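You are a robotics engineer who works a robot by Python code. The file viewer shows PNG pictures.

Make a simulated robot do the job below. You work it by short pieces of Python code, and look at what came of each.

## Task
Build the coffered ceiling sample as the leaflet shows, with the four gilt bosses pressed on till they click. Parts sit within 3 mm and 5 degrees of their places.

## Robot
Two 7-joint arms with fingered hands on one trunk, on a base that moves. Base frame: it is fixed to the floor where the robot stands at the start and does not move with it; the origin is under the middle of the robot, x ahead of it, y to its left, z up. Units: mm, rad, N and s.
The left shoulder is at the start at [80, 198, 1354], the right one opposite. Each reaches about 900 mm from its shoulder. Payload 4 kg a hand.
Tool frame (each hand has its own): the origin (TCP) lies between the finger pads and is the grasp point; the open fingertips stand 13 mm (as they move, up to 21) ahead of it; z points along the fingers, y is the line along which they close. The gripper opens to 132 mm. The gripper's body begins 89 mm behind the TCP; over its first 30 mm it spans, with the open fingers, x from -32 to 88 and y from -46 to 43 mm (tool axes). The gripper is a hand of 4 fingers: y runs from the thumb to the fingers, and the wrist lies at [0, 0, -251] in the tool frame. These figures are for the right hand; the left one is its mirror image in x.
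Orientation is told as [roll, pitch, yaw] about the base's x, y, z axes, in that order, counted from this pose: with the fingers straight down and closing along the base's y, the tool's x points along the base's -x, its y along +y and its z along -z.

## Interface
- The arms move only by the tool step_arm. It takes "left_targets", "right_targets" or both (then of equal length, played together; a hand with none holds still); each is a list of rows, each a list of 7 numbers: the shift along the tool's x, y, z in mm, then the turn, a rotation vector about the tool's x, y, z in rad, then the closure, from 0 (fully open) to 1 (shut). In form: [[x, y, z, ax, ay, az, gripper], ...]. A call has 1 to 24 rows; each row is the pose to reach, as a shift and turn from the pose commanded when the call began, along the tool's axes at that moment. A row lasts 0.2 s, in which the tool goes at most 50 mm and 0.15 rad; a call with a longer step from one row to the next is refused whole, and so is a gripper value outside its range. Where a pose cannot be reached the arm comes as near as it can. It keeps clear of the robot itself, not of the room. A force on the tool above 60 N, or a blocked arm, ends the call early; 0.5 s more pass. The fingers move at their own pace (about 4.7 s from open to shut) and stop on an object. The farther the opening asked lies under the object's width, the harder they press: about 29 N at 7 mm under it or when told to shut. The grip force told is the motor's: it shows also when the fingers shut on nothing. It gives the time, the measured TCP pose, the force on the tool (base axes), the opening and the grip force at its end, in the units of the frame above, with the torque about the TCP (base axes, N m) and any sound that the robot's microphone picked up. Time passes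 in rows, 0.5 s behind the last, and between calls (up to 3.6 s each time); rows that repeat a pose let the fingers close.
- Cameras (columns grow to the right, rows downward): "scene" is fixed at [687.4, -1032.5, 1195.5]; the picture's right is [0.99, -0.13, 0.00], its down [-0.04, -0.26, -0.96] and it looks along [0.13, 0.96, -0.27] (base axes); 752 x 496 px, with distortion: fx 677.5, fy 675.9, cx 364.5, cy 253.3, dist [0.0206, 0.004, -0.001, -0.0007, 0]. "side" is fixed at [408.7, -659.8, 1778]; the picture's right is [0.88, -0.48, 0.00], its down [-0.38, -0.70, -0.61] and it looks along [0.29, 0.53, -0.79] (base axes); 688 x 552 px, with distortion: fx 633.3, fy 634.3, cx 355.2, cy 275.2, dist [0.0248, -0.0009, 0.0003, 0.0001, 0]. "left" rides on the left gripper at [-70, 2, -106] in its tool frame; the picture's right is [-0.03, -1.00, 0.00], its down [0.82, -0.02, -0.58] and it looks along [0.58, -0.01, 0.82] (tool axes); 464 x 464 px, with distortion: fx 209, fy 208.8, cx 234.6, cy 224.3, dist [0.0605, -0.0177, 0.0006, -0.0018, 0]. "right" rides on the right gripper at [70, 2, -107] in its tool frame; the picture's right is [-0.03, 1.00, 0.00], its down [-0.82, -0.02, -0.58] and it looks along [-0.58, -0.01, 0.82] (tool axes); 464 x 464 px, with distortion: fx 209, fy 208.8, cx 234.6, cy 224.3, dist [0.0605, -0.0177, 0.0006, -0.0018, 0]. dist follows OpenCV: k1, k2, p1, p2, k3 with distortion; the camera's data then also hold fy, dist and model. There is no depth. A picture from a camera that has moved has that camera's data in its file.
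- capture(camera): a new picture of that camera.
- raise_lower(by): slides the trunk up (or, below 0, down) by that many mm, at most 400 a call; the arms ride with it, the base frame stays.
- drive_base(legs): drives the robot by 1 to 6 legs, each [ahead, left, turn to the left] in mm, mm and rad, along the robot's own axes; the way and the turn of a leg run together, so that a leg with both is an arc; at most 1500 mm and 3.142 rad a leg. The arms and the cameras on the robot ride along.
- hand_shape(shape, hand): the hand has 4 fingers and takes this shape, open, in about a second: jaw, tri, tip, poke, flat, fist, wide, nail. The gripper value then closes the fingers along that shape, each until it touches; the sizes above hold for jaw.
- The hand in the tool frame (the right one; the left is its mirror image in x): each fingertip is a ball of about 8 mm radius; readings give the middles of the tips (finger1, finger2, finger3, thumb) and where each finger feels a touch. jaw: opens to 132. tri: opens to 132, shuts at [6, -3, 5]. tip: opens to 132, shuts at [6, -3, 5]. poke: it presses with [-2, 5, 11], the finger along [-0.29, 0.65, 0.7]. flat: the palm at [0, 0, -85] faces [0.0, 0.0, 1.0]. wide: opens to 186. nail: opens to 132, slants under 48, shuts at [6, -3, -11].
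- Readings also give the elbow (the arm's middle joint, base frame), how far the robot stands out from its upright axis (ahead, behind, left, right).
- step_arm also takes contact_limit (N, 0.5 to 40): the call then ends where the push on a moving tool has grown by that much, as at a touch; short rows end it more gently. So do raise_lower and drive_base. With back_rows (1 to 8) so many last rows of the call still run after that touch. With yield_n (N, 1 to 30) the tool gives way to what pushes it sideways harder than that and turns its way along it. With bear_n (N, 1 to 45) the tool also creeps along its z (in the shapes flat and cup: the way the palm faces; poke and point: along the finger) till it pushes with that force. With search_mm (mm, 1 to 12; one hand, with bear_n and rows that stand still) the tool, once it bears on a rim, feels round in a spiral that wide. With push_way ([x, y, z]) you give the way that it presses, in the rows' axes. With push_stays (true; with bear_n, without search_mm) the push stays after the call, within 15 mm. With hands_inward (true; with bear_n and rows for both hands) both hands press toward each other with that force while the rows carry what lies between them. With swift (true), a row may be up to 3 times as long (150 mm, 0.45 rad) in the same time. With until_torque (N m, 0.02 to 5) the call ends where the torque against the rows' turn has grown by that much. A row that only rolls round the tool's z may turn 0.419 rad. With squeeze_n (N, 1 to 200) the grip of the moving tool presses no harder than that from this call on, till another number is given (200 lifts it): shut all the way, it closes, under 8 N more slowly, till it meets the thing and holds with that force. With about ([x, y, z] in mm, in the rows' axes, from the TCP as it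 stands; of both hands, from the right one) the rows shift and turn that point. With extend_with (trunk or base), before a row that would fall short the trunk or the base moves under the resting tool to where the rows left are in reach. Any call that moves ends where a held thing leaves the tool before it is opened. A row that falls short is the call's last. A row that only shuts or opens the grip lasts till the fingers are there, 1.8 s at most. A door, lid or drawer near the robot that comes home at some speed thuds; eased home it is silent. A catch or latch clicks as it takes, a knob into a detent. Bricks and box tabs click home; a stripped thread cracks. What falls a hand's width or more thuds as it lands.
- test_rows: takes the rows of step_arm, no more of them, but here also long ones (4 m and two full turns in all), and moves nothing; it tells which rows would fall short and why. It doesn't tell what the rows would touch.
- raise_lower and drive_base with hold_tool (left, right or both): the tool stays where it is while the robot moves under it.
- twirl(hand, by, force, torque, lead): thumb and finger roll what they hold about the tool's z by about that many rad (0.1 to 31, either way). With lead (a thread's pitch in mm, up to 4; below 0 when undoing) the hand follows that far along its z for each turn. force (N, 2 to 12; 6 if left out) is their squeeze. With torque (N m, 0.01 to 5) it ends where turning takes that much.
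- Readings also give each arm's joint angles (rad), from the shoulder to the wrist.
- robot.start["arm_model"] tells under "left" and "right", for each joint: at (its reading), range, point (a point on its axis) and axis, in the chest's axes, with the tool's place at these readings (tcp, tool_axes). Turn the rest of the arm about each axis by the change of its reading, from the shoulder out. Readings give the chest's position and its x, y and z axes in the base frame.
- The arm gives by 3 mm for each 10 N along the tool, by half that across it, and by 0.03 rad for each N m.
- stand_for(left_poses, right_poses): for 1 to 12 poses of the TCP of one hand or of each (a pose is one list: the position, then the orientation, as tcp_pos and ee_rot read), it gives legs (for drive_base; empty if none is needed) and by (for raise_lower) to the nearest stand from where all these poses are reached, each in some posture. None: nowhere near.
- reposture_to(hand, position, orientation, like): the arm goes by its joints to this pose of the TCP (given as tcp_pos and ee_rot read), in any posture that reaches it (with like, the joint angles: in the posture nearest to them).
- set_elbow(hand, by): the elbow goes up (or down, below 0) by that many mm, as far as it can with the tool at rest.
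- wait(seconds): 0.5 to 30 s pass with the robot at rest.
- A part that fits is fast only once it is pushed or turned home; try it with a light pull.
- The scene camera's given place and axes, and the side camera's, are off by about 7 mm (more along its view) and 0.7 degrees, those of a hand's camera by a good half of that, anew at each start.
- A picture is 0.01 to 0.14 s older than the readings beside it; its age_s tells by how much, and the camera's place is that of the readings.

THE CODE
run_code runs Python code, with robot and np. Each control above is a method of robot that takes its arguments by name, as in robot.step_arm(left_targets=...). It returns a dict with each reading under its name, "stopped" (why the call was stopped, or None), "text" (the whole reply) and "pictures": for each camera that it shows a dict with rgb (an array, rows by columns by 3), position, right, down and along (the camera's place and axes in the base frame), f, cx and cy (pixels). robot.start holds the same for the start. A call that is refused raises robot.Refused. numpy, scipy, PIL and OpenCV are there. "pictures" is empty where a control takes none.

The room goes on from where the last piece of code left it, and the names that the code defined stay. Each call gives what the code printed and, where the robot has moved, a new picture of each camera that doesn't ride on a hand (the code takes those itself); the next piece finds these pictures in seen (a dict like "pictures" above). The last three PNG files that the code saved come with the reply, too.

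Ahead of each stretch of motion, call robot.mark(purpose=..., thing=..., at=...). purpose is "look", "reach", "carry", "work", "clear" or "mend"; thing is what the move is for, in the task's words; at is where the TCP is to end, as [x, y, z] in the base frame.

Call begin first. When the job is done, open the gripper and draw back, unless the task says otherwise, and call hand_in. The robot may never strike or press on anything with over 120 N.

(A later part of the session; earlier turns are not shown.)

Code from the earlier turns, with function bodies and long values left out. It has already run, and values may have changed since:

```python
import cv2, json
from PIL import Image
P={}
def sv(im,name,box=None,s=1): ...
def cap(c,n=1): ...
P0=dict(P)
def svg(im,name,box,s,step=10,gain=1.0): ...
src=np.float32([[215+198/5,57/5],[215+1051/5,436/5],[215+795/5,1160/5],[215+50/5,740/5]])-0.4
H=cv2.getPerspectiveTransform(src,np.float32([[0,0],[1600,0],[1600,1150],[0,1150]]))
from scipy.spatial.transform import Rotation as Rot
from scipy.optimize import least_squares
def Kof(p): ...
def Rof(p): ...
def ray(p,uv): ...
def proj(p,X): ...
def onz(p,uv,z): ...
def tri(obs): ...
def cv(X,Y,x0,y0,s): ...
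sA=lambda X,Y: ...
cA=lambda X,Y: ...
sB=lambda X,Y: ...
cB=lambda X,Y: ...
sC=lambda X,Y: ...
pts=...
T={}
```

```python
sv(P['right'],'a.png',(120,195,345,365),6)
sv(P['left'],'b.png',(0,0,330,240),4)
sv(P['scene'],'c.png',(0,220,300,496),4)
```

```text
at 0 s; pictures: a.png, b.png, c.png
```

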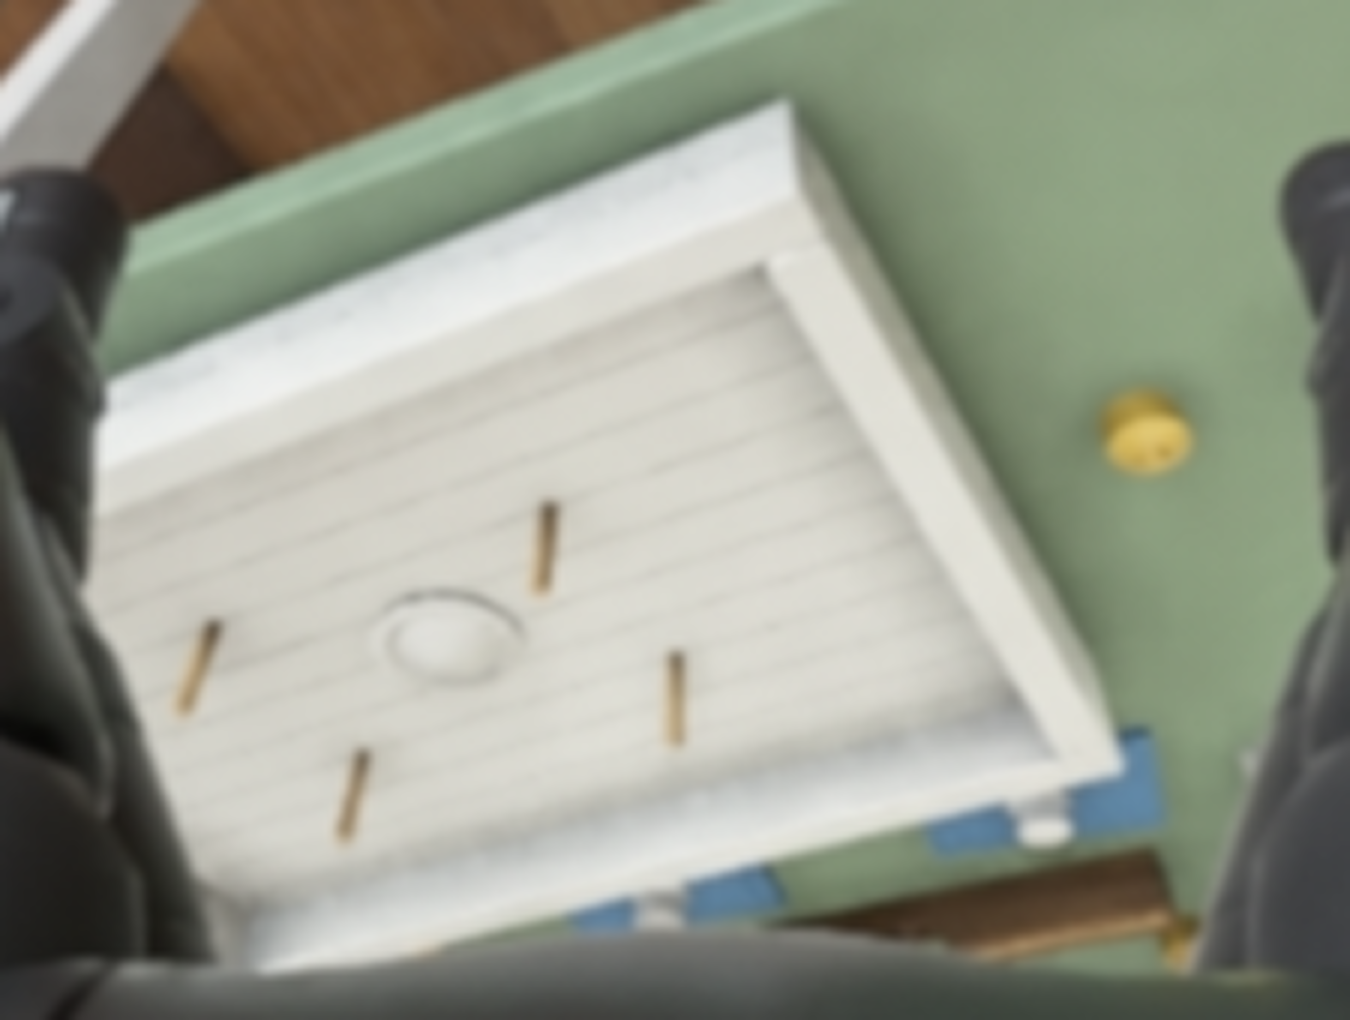

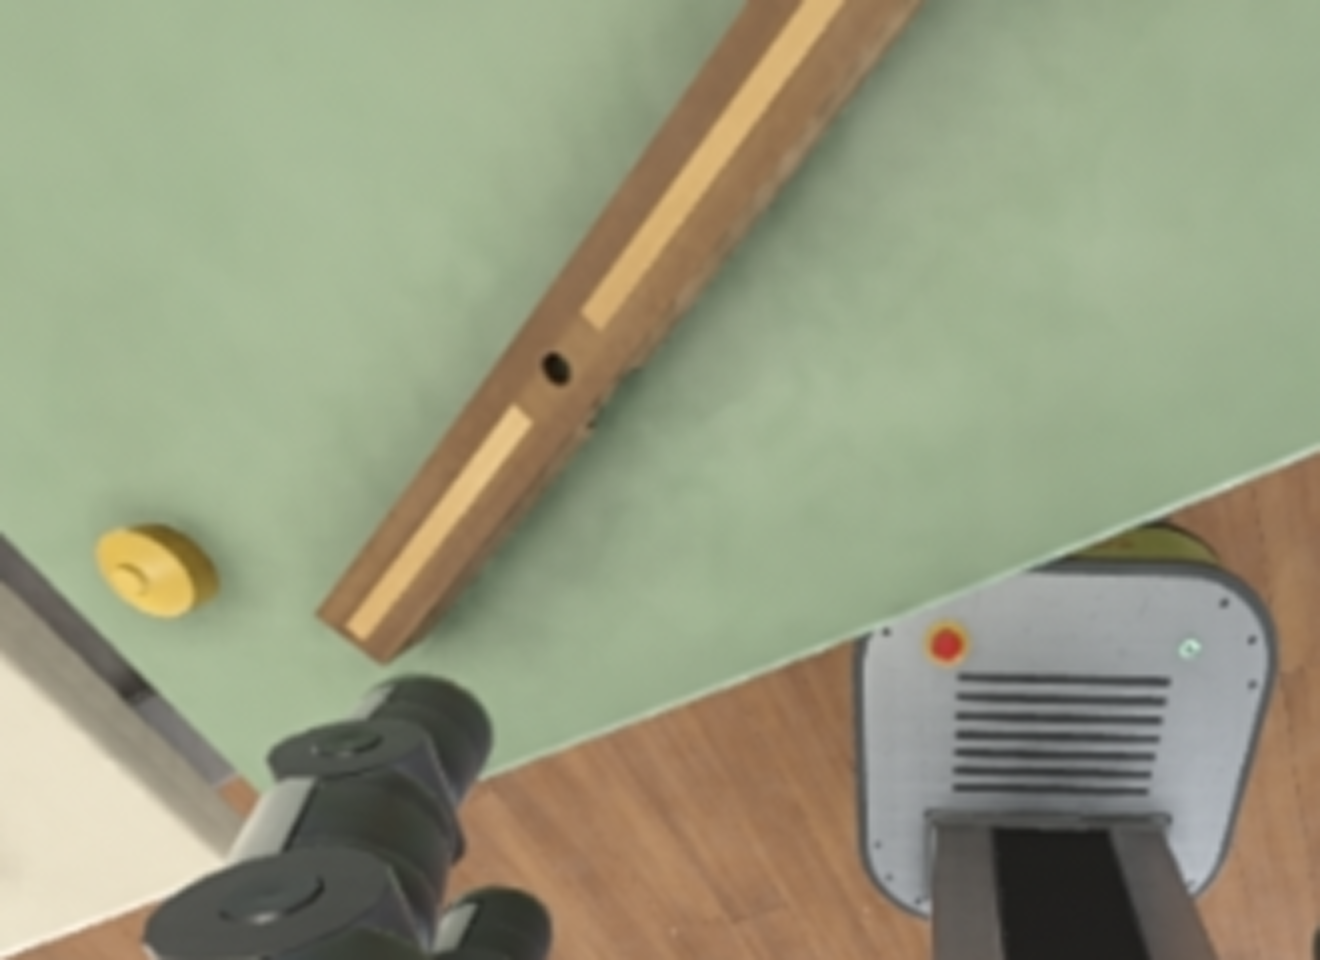

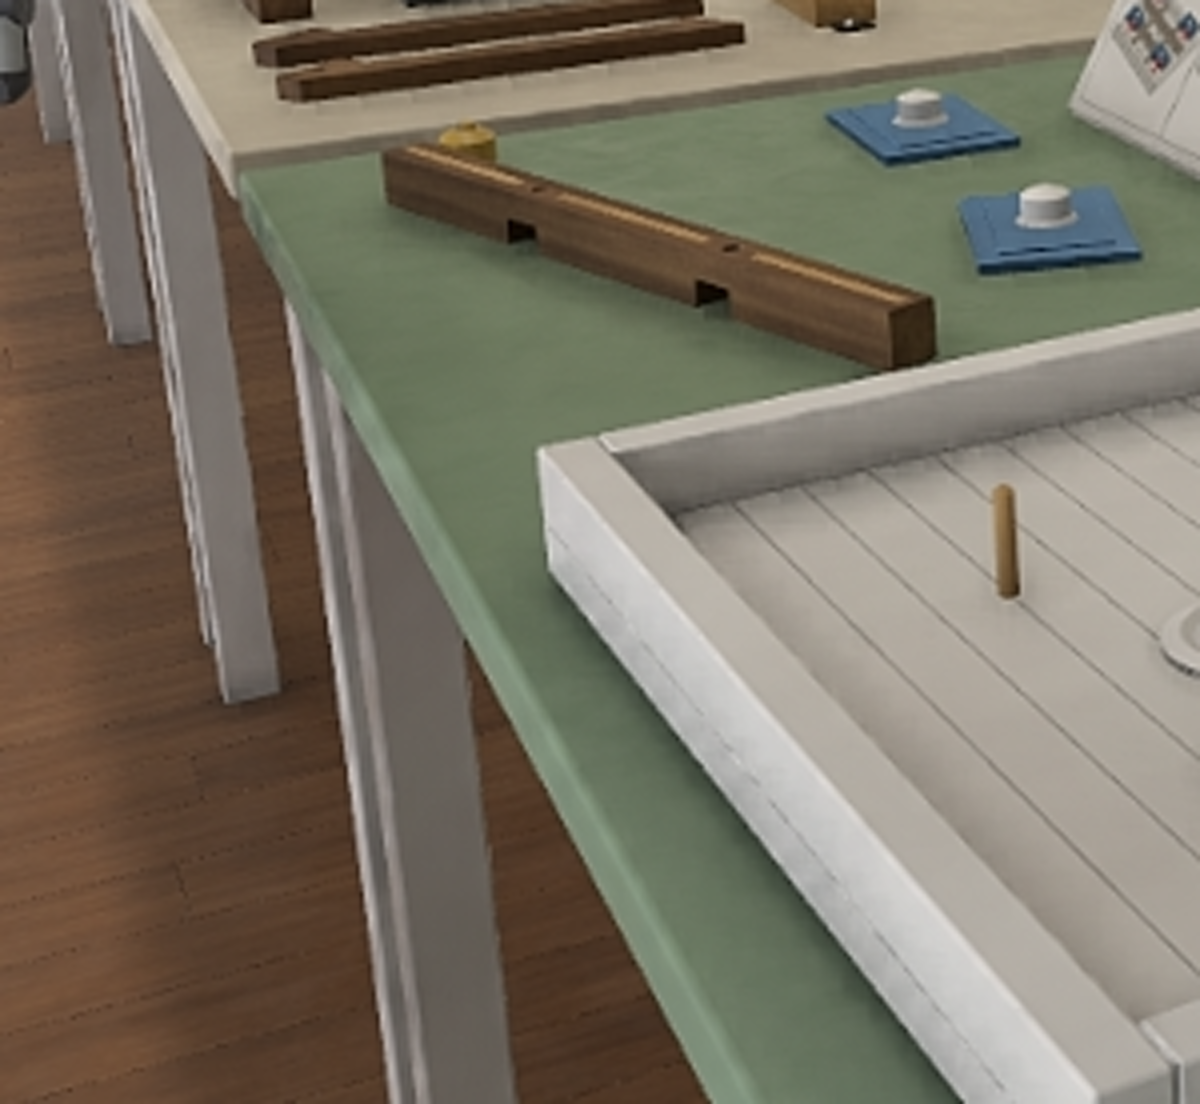

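```python
rA=lambda X,Y:cv(X,Y,120,195,6); lA=lambda X,Y:cv(X,Y,0,0,4); cC=lambda X,Y:cv(X,Y,0,220,4)
PIC={c:dict(P0[c],cam=c) for c in P0}
OBS=[]
for k,(a,b) in pts.items():
    if k in('A_e1','A_e2','A_e3','A_e2b','B_e','B_e2'): continue
    OBS+= [('side',k,a),('scene',k,b)]
for k,uv in {'pegNL_top':(541,590),'pegNL_bot':(549,507),'pegNR_top':(183,711),'pegNR_bot':(214,626),'pegFL_top':(676,742),'pegFL_bot':(676,655),'pegFR_top':(344,837),'pegFR_bot':(363,753),'cNL':(800,199),'iNL':(765,262),'cFL':(1126,770),'iFL':(1058,757),'knob3':(1045,831)}.items(): OBS.append(('right',k,rA(*uv)))
OBS+=[('left','B_h1',lA(556,369)),('side','B_h1',sC(404,544)),('scene','B_h1',cC(537,188)),
 ('left','boss1',lA(128,579)),('side','boss1',sC(143,356)),('scene','boss1',cC(467,124)),
 ('side','knob1',sC(668,153)),('scene','knob1',cC(918,95)),('side','knob2',sC(993,388)),('scene','knob2',cC(1044,191)),
 ('side','boss2',sC(1179,829)),('right','boss2',rA(1152,452))]
par=dict(zt=805,fx=728.7,fy=-265.5,fa=0.433,pu=50,pv=75,ou=157,ov=218,iu=137,iv=198,hf=17,hw=45,hp=53,hb=28,hk=21,hbo=20,
 Ax=1011,Ay=-130,Aa=0.4,S1x=1092,S1y=-208,S1a=.39,S2x=1120,S2y=-141,S2a=.37,Bx=475,By=206,Ba=.7,
 knob1x=600,knob1y=400,knob2x=650,knob2y=220,knob3x=876,knob3y=-14,knob4x=957,knob4y=-193,
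 boss1x=400,boss1y=400,boss2x=620,boss2y=-10,boss3x=1009,boss3y=77,boss4x=986,boss4y=-317)
prior={}
for c in PIC:
    for i in range(6):
        par[f'{c}{i}']=0.; h=0.55 if c in('left','right') else 1
        prior[f'{c}{i}']=(0,h*([4,4,7][i] if i<3 else 0.008))
def R2(a): return np.array([[np.cos(a),-np.sin(a),0],[np.sin(a),np.cos(a),0],[0,0,1]])
def corr(p,q=None):
    q=q or par; c=p['cam']; d=np.array([q[f'{c}{i}'] for i in range(6)]); R=Rof(p)
    R_=R@Rot.from_rotvec(d[3:]).as_matrix()
    return dict(p,position=np.array(p['position'])+R@d[:3],right=R_[:,0],down=R_[:,1],along=R_[:,2])
def FR(u,v,z,q=None):
    q=q or par; return np.array([q['fx'],q['fy'],q['zt']])+R2(q['fa'])@np.array([u,v,z])
def point(k,q):
    sg={'F':1,'N':-1,'L':1,'R':-1}
    if k.startswith('peg'): return FR(sg[k[3]]*q['pu'],sg[k[4]]*q['pv'],q['hp'] if 'top' in k else q['hf'],q)
    if k[0] in 'ci' and len(k)==3:
        o='o' if k[0]=='c' else 'i'; return FR(sg[k[1]]*q[o+'u'],sg[k[2]]*q[o+'v'],q['hw'],q)
    if k.startswith('knob'): return np.array([q[k+'x'],q[k+'y'],q['zt']+q['hk']])
    if k.startswith('boss'): return np.array([q[k+'x'],q[k+'y'],q['zt']+q['hbo']])
    b,h=k.split('_'); s=1 if h=='h1' else -1
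    l=q['pv'] if b in'AB' else q['pu']; low=(b=='A') or (b[0]=='S' and s<0)
    return np.array([q[b+'x'],q[b+'y'],q['zt']])+R2(q[b+'a'])@np.array([0,s*l,q['hb']/(2 if low else 1)])
def solve(verbose=True):
    ks=list(par)
    def res(x):
        q=dict(zip(ks,x)); cs={n:corr(p,q) for n,p in PIC.items()}
        r=[(proj(cs[n],point(k,q))-uv)/0.3 for n,k,uv in OBS]
        return np.r_[np.concatenate(r),[(q[k]-m)/s for k,(m,s) in prior.items()]]
    s=least_squares(res,[par[k] for k in ks],x_scale='jac',loss='soft_l1',f_scale=2)
    par.update(zip(ks,s.x)); sd=np.sqrt(np.diag(np.linalg.pinv(s.jac.T@s.jac)))
    if verbose:
        print(', '.join(f'{k}={v:.4g}±{e:.2g}' if abs(v)<100 else f'{k}={v:.1f}±{e:.2g}' for k,v,e in zip(ks,s.x,sd)))
        e=s.fun[:2*len(OBS)].reshape(-1,2)*.3
        print('rms',e.std(),[(o[0],o[1],x) for o,x in zip(OBS,e) if np.abs(x).max()>.6])
solve()
C={n:corr(p) for n,p in PIC.items()}; zt=par['zt']
e=[onz(C['left'],lA(490,778),zt),onz(C['left'],lA(1318,447),zt),onz(C['side'],sA(0,603),zt),onz(C['side'],sA(745,1225),zt),onz(C['scene'],cC(243,173),zt)]
print('edge',np.array(e)); d=e[3]-e[0]; TH=np.arctan2(d[0],-d[1]); print(TH)
tf=lambda X:R2(-TH)@np.array(X)
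print('edge tf',[tf(x) for x in e]); print('back right',tf(onz(C['side'],(685,313),zt)))
print('legs',tf(onz(C['right'],((1650-928)/2,140/2),0)),tf(onz(C['right'],((1725-928)/2,98/2),0)),tf(onz(C['right'],((1257-928)/2,325/2),0)))
for k in ['f','A','S1','S2','B','knob1','knob2','knob3','knob4','boss1','boss2','boss3','boss4']: print(k,tf([par[k+'x'],par[k+'y'],0])[:2])
for n,a,b in [('TL',(215+198/5,57/5),(255+403/6,115+67/6)),('TR',(215+1051/5,436/5),(255+1100/6,115+158/6)),('BR',(215+795/5,1160/5),(255+680/6,115+1098/6)),('BL',(215+50/5,740/5),(255+75/6,115+795/6))]:
    print('leaflet',n,tf(tri([(C['side'],a),(C['scene'],b)])[0]))
print('leaflet foot',tf(onz(C['side'],(215+1055/5,897/5),zt)))
Xb,_=tri([(C['left'],lA(946,644)),(C['side'],(113,465))]);print('estop',Xb)
print('column',onz(C['left'],lA(932,826),Xb[2]-10),onz(C['left'],lA(1165,830),Xb[2]-10))
```

```text
zt=798.3±2.8, fx=721.0±2.2, fy=-265.3±2, fa=0.4419±0.0026, pu=49.94±0.26, pv=75.01±0.35, ou=157.8±0.76, ov=218.2±0.99, iu=138.0±0.67, iv=199.4±0.91, hf=19.94±0.85, hw=47.15±0.87, hp=56.26±0.89, hb=27.61±0.9, hk=21.12±0.84, hbo=19.43±0.87, Ax=1005.0±3.2, Ay=-124.8±2.5, Aa=0.4022±0.0056, S1x=1087.5±3.5, S1y=-202.4±2.7, S1a=0.3978±0.0075, S2x=1115.6±3.7, S2y=-135.0±2.8, S2a=0.3713±0.0079, Bx=461.4±2.1, By=201.8±2.3, Ba=0.7484±0.0052, knob1x=577.7±2.6, knob1y=429.8±3.4, knob2x=648.9±2.5, knob2y=232.2±2.7, knob3x=867.5±2.8, knob3y=-11.09±2.4, knob4x=950.0±3, knob4y=-189.2±2.5, boss1x=343.9±2.5, boss1y=415.9±3.5, boss2x=623.6±2.2, boss2y=-6.364±2.1, boss3x=1002.1±3.4, boss3y=84.12±2.9, boss4x=980.5±3.1, boss4y=-313.3±2.7, scene0=-1.981±2.9, scene1=2.49±2.4, scene2=-0.1479±4.4, scene3=-0.001432±0.0008, scene4=-0.002865±0.0025, scene5=0.01042±0.0011, side0=-0.4923±2.6, side1=1.812±2.6, side2=-0.3592±4.2, side3=-0.004817±0.0021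, side4=-0.009188±0.0022, side5=-0.005683±0.0024, left0=-1.045±1.9, left1=0.1455±1.9, left2=1.095±2.6, left3=-4.253e-05±0.0042, left4=-0.002956±0.004, left5=0.002767±0.0039, right0=-0.5299±1.7, right1=1.919±1.9, right2=-0.6573±2.2, right3=-0.001181±0.0026, right4=0.001949±0.0024, right5=-0.002465±0.0024
rms 0.2806269814345834 [('side', 'cNL', array([ 0.06, -0.78])), ('side', 'iFR', array([0.17, 0.9 ])), ('scene', 'iNL', array([-0.71, -0.03])), ('right', 'cNL', array([-0.29, -1.35])), ('right', 'cFL', array([-0.71, -0.2 ])), ('right', 'boss2', array([0.14, 1.11]))]
edge [[ 262.41  330.64  798.29]
 [ 393.06   17.86  798.29]
 [ 458.86 -136.91  798.29]
 [ 607.07 -495.18  798.29]
 [ 230.86  408.85  798.29]]
0.3953742349338105
edge tf [array([369.51, 204.06, 798.29]), array([ 369.61, -134.9 ,  798.29]), array([ 370.73, -303.08,  798.29]), array([ 369.51, -690.79,  798.29]), array([370.52, 288.39, 798.29])]
back right [1008.81 -817.16  798.29]
legs [415.13 231.24   0.  ] [406.61 371.79   0.  ] [ 402.02 -759.95    0.  ]
f [ 563.24 -522.5 ]
A [ 879.39 -502.21]
S1 [ 925.63 -605.63]
S2 [ 977.52 -554.27]
B [503.57   8.53]
knob1 [698.63 174.15]
knob2 [688.23 -35.62]
knob3 [ 796.31 -344.36]
knob4 [ 803.81 -540.48]
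boss1 [477.61 251.39]
boss2 [ 573.   -246.04]
boss3 [ 957.23 -308.35]
boss4 [ 784.14 -666.76]
leaflet TL [ 933.63  173.82 1060.86]
leaflet TR [ 949.04 -246.87 1062.78]
leaflet BR [ 799.58 -253.5   801.31]
leaflet BL [784.69 168.63 798.92]
leaflet foot [ 992.39 -245.44  798.29]
estop [142.29 132.08 243.33]
column [-85.62 143.33 233.33] [ -84.92 -141.7   233.33]
at 0 s; pictures: none, as the robot has not moved
```

```python
AM=robot.start['arm_model']
def fk(h,q,pts=False):
    m=AM[h]; R=np.eye(3); t=np.zeros(3); PP=[]
    for i in range(7):
        a=np.array(m['axis'][i]); a/=np.linalg.norm(a); p=np.array(m['point'][i]); PP.append(R@p+t)
        Ri=Rot.from_rotvec(a*(q[i]-m['at'][i])).as_matrix()
        t=t+R@(p-Ri@p); R=R@Ri
    out=(R@np.array(m['tcp'])+t,R@np.array(m['tool_axes']).T)
    return out+(PP,) if pts else out
R0=np.diag([-1.,1,-1])
def Rrpy(e): return Rot.from_euler('xyz',e).as_matrix()@R0
def rpy(R): return Rot.from_matrix(R@R0.T).as_euler('xyz')
def ik(h,p,R,q0=None):
    m=AM[h]; lo,hi=np.array(m['range']).T
    q0=np.clip(m['at'] if q0 is None else q0,lo+1e-3,hi-1e-3)
    def res(q):
        a,B=fk(h,q); return np.r_[a-p,300*Rot.from_matrix(B@R.T).as_rotvec(),0.3*(q-q0)]
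    s=least_squares(res,q0,bounds=(lo,hi),max_nfev=60); return s.x,np.linalg.norm(s.fun[:6])
for dz in(-540,-440,-340):
    q=None
    for r in (280,200,140,80,280,360,440,520,570,600,630):
        if r==280:q=None
        q,e=ik('right',np.array([79+r,-197.5,dz]),R0,q); print(dz,r,q,round(e,1),fk('right',q,True)[2][3])
```

```text
-540 280 [-0.   -0.73  1.04  1.33  2.47  2.01  0.9 ] 0.0 [  52.09 -197.5  -273.48]
-540 200 [-0.   -1.01  1.01  1.59  2.51  1.93  0.94] 0.0 [ -26.71 -197.55 -257.57]
-540 140 [-0.   -1.15  0.88  1.8   2.55  1.85  0.98] 0.0 [ -84.36 -197.64 -239.64]
-540 80 [-0.   -1.15  0.54  2.1   2.58  1.79  1.01] 0.0 [-141.87 -197.84 -226.14]
-540 280 [-0.   -0.73  1.04  1.33  2.47  2.01  0.9 ] 0.0 [  52.09 -197.5  -273.48]
-540 360 [-0.   -0.41  0.98  1.08  2.47  2.02  0.9 ] 0.0 [ 131.96 -197.47 -276.38]
-540 440 [-0.   -0.05  0.81  0.84  2.5   1.96  0.93] 0.0 [ 212.73 -197.45 -263.72]
-540 520 [-0.    0.39  0.52  0.58  2.58  1.81  1.01] 0.0 [ 297.46 -197.44 -229.46]
-540 570 [-0.    0.84  0.12  0.37  2.67  1.58  1.1 ] 0.0 [ 361.65 -197.43 -179.68]
-540 600 [-0.    1.12 -0.21  0.33  2.73  1.43  1.16] 15.2 [ 384.2  -197.42 -148.66]
-540 630 [-0.    1.13 -0.21  0.33  2.75  1.39  1.18] 37.0 [ 385.94 -197.42 -145.04]
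-440 280 [-0.   -0.81  1.22  1.49  2.19  2.45  0.62] 0.0 [  58.98 -197.5  -254.9 ]
-440 200 [-0.   -1.07  1.13  1.82  2.24  2.39  0.67] 0.0 [ -22.98 -197.54 -245.34]
-440 140 [-0.   -1.15  0.88  2.12  2.26  2.36  0.69] 0.0 [ -83.99 -197.6  -239.66]
-440 80 [-0.   -1.15  0.51  2.45  2.32  2.27  0.75] 0.0 [-146.2  -197.78 -224.23]
-440 280 [-0.   -0.81  1.22  1.49  2.19  2.45  0.62] 0.0 [  58.98 -197.5  -254.9 ]
-440 360 [-0.   -0.47  1.16  1.21  2.19  2.46  0.62] 0.0 [ 139.07 -197.48 -255.3 ]
-440 440 [-0.   -0.1   0.99  0.97  2.24  2.38  0.67] 0.0 [ 216.7  -197.46 -243.58]
-440 520 [-0.    0.31  0.72  0.74  2.35  2.22  0.78] 0.0 [ 292.87 -197.45 -215.02]
-440 570 [-0.    0.62  0.47  0.58  2.45  2.05  0.88] 0.0 [ 341.79 -197.44 -182.23]
-440 600 [-0.    0.87  0.24  0.45  2.53  1.9   0.96] 0.0 [ 374.24 -197.43 -149.32]
-440 630 [-0.    1.28 -0.21  0.33  2.65  1.65  1.08] 8.5 [ 404.07 -197.42  -97.93]
-340 280 [-0.   -0.98  1.66  1.39  1.84  2.86  0.27] 0.8 [  72.55 -197.49 -201.48]
-340 200 [-0.   -1.15  1.35  1.9   1.84  2.86  0.27] 19.3 [  -5.97 -197.51 -225.69]
-340 140 [-0.   -1.15  0.93  2.35  1.84  2.86  0.27] 28.4 [ -76.   -197.54 -239.92]
-340 80 [-0.   -1.15  0.68  2.57  1.84  2.86  0.27] 29.1 [-119.3  -197.57 -233.97]
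-340 280 [-0.   -0.98  1.66  1.39  1.84  2.86  0.27] 0.8 [  72.55 -197.49 -201.48]
-340 360 [-0.   -0.55  1.57  1.04  1.85  2.86  0.28] 0.0 [ 152.79 -197.48 -200.33]
-340 440 [-0.   -0.1   1.29  0.85  1.91  2.8   0.33] 0.0 [ 230.96 -197.47 -195.54]
-340 520 [-0.    0.34  0.91  0.74  2.06  2.62  0.49] 0.0 [ 304.91 -197.46 -177.58]
-340 570 [-0.    0.63  0.63  0.64  2.2   2.44  0.63] 0.0 [ 348.56 -197.45 -152.99]
-340 600 [-0.    0.84  0.43  0.56  2.3   2.3   0.73] 0.0 [ 374.42 -197.44 -129.13]
-340 630 [-0.    1.13  0.13  0.43  2.44  2.08  0.86] 0.0 [ 401.72 -197.43  -88.25]
at 0 s; pictures: none, as the robot has not moved
```

```python
# wall grooves in both cameras
def darkline(p,xs,f,w=6):
    g=p['rgb'].astype(float).mean(2); o=[]
    for x in xs:
        y0=int(f(x)); col=g[y0-w:y0+w+1,x]; wgt=np.clip(np.median(col)-col-8,0,None); o.append((x,y0-w+(wgt*np.arange(2*w+1)).sum()/wgt.sum()))
    return o
Ls=darkline(C['side'],[450,520,600,680],lambda x:np.interp(x,[430,688],[98,219]))
Ls2=darkline(C['side'],[450,520,600,680],lambda x:np.interp(x,[420,688],[15,133]),9)
Lc=darkline(C['scene'],[450,550,650,740],lambda x:np.interp(x,[435,752],[157,212]))
Lc2=darkline(C['scene'],[450,550,650,740],lambda x:np.interp(x,[435,752],[65,62]))
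for uw in (1020,1040,1060,1080):
    def zz(p,L):
        o=[]
        for uv in L:
            a,d=ray(p,uv);a=tf(a);d=tf(d);o.append((a+d*(uw-a[0])/d[0])[2])
        return np.array(o)
    print(uw,zz(C['side'],Ls),zz(C['scene'],Lc),zz(C['side'],Ls2),zz(C['scene'],Lc2))
sv(P['scene'],'a.png',(0,0,150,260),5)
sv(P['side'],'b.png',(0,40,220,450),3)
ft=lambda u,v,z:R2(TH)@np.array([u,v,z],float)
print(robot.stand_for(right_poses=[[*ft(977,-554,815),0,0,TH+np.pi/2],[*ft(563,-522,840),0,0,TH]]))
```

```text
code8:6: RuntimeWarning: invalid value encountered in scalar divide
  y0=int(f(x)); col=g[y0-w:y0+w+1,x]; wgt=np.clip(np.median(col)-col-8,0,None); o.append((x,y0-w+(wgt*np.arange(2*w+1)).sum()/wgt.sum()))
1020 [nan nan nan nan] [1020.42 1020.44 1020.43 1020.19] [nan nan nan nan] [1189.23 1189.42 1189.3  1189.53]
1040 [nan nan nan nan] [1016.02 1016.04 1016.03 1015.79] [nan nan nan nan] [1189.13 1189.32 1189.2  1189.44]
1060 [nan nan nan nan] [1011.62 1011.64 1011.63 1011.38] [nan nan nan nan] [1189.03 1189.23 1189.1  1189.35]
1080 [nan nan nan nan] [1007.22 1007.25 1007.24 1006.98] [nan nan nan nan] [1188.93 1189.13 1189.01 1189.26]
{'stopped': None, 'text': 'legs: [[450.0, -225.0, 0.0], [0.0, 0.0, 0.524]]\nby: -100.0', 'legs': [[450.0, -225.0, 0.0], [0.0, 0.0, 0.524]], 'by': -100.0, 'pictures': {}}
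at 0 s; pictures: scene, side, a.png, b.png
```

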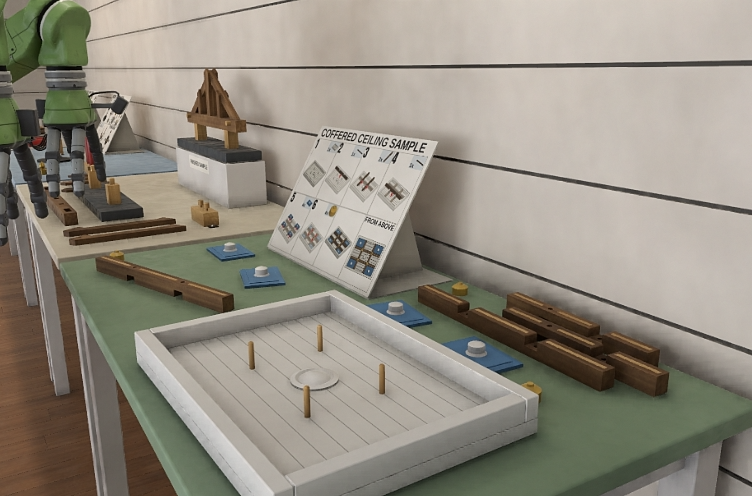

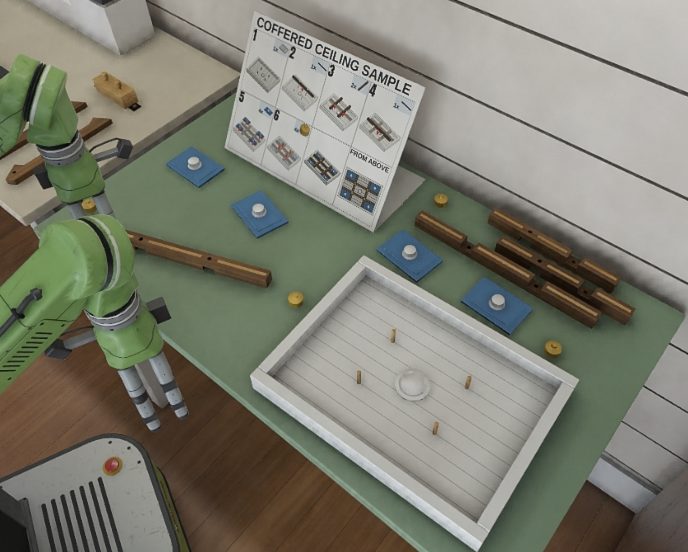

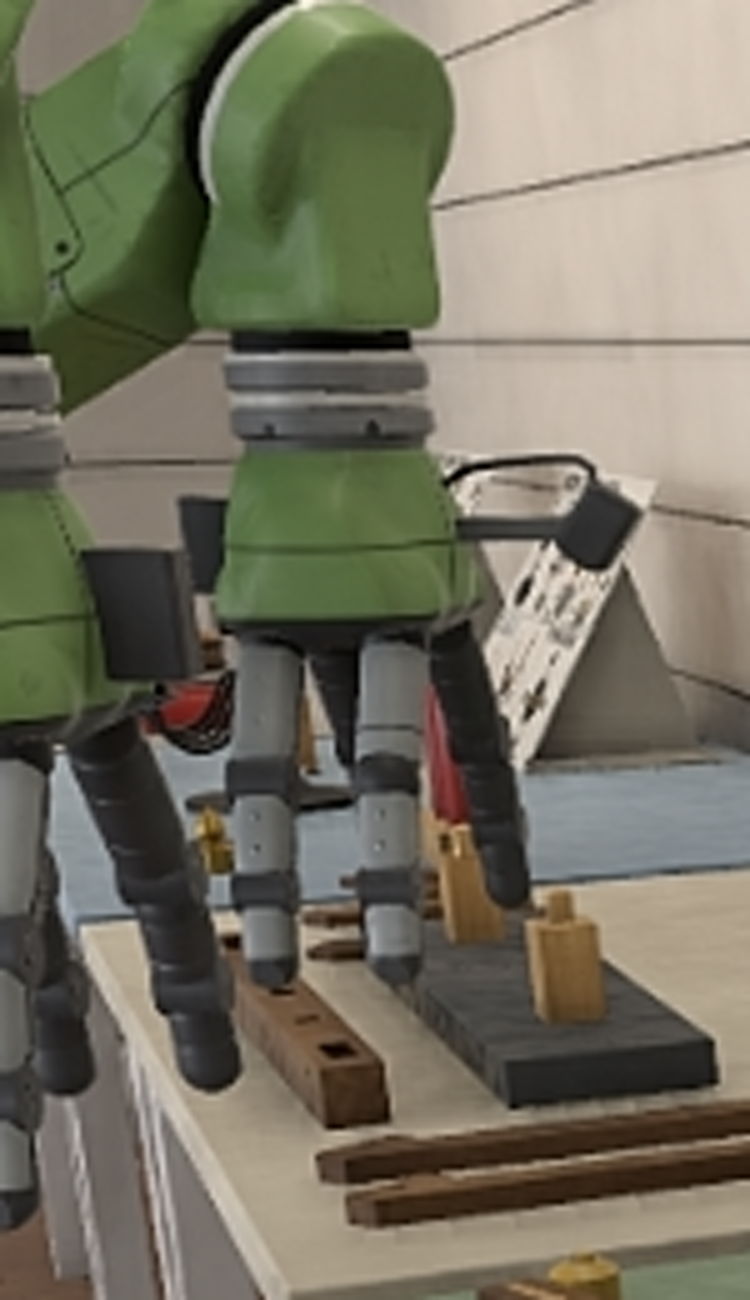

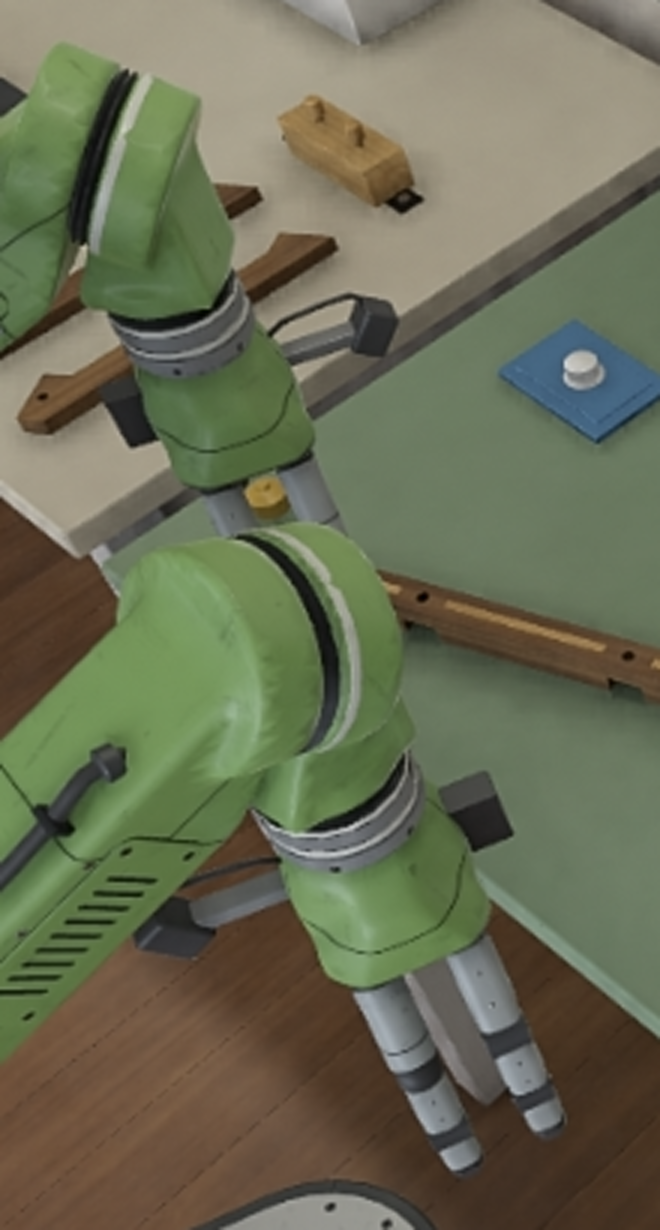

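```python
from scipy.signal import find_peaks
g=P0['side']['rgb'].astype(float).mean(2)
for x in (450,560,680):
    col=g[:int(np.interp(x,[425,685],[170,300])),x]; pk,_=find_peaks(-col,prominence=25); print(x,pk)
    for uw in (1020,1040,1060,1080):
        o=[]
        for y in pk:
            a,d=ray(C['side'],(x,y));a=tf(a);d=tf(d);o.append((a+d*(uw-a[0])/d[0])[2])
        print('  ',uw,np.array(o))
print(tf(onz(C['side'],(590,482),0)),tf(onz(C['side'],(640,513),0)))
```

```text
450 [ 88 160]
   1020 [1025.44  856.14]
   1040 [1008.71  835.64]
   1060 [991.97 815.14]
   1080 [975.24 794.64]
560 [ 43 139 217]
   1020 [1195.42 1026.81  857.33]
   1040 [1182.47 1010.11  836.85]
   1060 [1169.52  993.41  816.38]
   1080 [1156.57  976.71  795.9 ]
680 [ 92 195 280]
   1020 [1194.01 1026.61  855.89]
   1040 [1181.03 1009.91  835.38]
   1060 [1168.05  993.2   814.88]
   1080 [1155.07  976.5   794.37]
[1013.07 -877.2     0.  ] [ 1022.13 -1019.64     0.  ]
at 0 s; pictures: none, as the robot has not moved
```

```python
S=dict(robot.start)
def upd(r,show=True,h=None):
    S.update({k:v for k,v in r.items() if k!='pictures'})
    if show:
        for hh in ([h] if h else ['left','right']):
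            if hh+'_tcp_pos' in r:
                print(hh,'pos',r[hh+'_tcp_pos'],'tf',tf(r[hh+'_tcp_pos'])[:2],'rot',r[hh+'_ee_rot'],'F',r[hh+'_wrist_force'],'T',r[hh+'_wrist_torque'],'w',r[hh+'_gripper_width'],r[hh+'_gripper_force'])
        ex={k:v for k,v in r.items() if k not in robot.start}
        print('t',r.get('time_s'),'stopped',r['stopped'],ex)
    return r
def arc(dx,dy,th):
    if abs(th)<1e-6: return [dx,dy,0]
    M=np.array([[np.sin(th),-(1-np.cos(th))],[1-np.cos(th),np.sin(th)]])/th
    a=np.linalg.solve(M,[dx,dy]); return [float(a[0]),float(a[1]),float(th)]
goal=ft(325,-400,0); leg=arc(goal[0],goal[1],TH); print(goal,leg)
robot.mark(purpose='reach',thing='long beam with notches up',at=[1005,-125,820])
r=upd(robot.drive_base(legs=[leg])); print(r['text'])
```

```text
[ 453.99 -243.97    0.  ] [399.83008760360343, -330.5273675824452, 0.3953742349338105]
left pos [738.4, 22.7, 1013.3] tf [ 690.18 -263.45] rot [0.002, 0.001, 0.394] F [0.3, 0.6, -0.5] T [-0.01, 0.03, -0.03] w 132.0 0.0
right pos [847.1, -260.2, 1011.1] tf [ 681.53 -566.39] rot [0.004, 0.001, 0.396] F [0.5, 0.5, -0.5] T [0.02, 0.0, 0.0] w 131.9 0.0
t 2.9 stopped None {}
time_s: 2.9
left_tcp_pos: [738.4, 22.7, 1013.3]
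left_ee_rot: [0.002, 0.001, 0.394]
left_wrist_force: [0.3, 0.6, -0.5]
left_wrist_torque: [-0.01, 0.03, -0.03]
left_gripper_width: 132.0
left_gripper_force: 0.0
left_shape: jaw
left_fingertips: [[-17.8, 74.6, 4.9], [18.2, 73.7, 5.0], [18.4, -74.2, 4.8], [-18.3, -74.7, 5.1]]
left_joint angles: [-0.195, -0.96, 1.663, 1.36, 1.847, 2.861, -2.67]
left_elbow: [454.0, -36.4, 1149.8]
right_tcp_pos: [847.1, -260.2, 1011.1]
right_ee_rot: [0.004, 0.001, 0.396]
right_wrist_force: [0.5, 0.5, -0.5]
right_wrist_torque: [0.02, 0.0, 0.0]
right_gripper_width: 131.9
right_gripper_force: 0.0
right_shape: jaw
right_fingertips: [[18.7, 74.2, 5.1], [-18.3, 74.0, 4.4], [-17.6, -73.5, 4.6], [18.4, -73.9, 5.0]]
right_joint angles: [-0.133, -1.014, 1.663, 1.414, 1.847, 2.862, 0.408]
right_elbow: [595.9, -405.1, 1152.6]
trunk travel left (down, up): [-764.0, 76.0]
robot x, y, heading: [459.4, -247.2, 0.391]
stands out: [458.0, 275.0, 284.0, 278.0]
chest position: [462.9, -248.2, 1354.1]
chest axes: [[0.9231, 0.3846, -0.0037], [-0.3846, 0.9231, 0.0024], [0.0043, -0.0008, 1.0]]
at 3 s; pictures: scene, side
```

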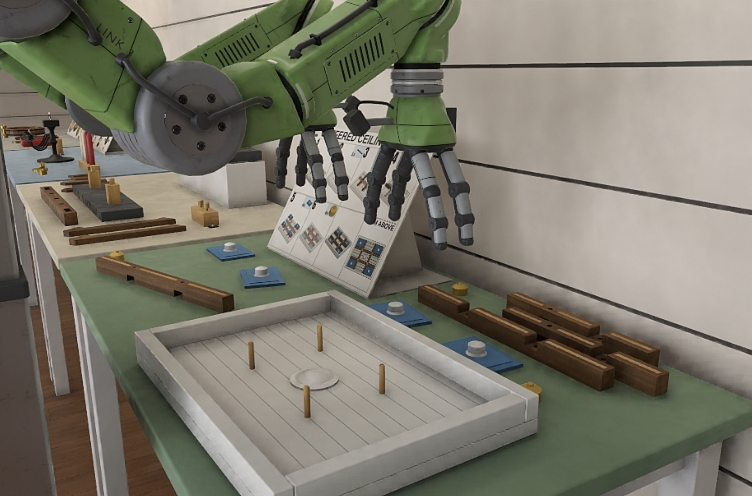

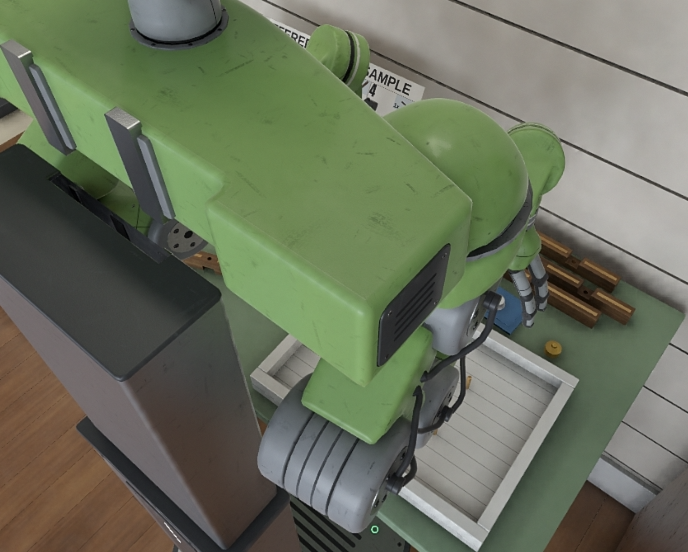

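```python
def snap(name,c,n=3):
    p=cap(c,n); p['cam']=c
    if c in('left','right'): p['tcp']=np.array(S[c+'_tcp_pos']);p['R']=Rrpy(S[c+'_ee_rot']);p['tips']=np.array(S[c+'_fingertips'])
    PIC[name]=p; return p
snap('r1','right');snap('l1','left');snap('c1','scene')
sv(PIC['r1'],'a.png',(0,0,464,370),3);sv(PIC['l1'],'b.png',(0,0,464,370),3);sv(PIC['c1'],'c.png',(260,90,500,260),6)
```

```text
at 3 s; pictures: a.png, b.png, c.png
```

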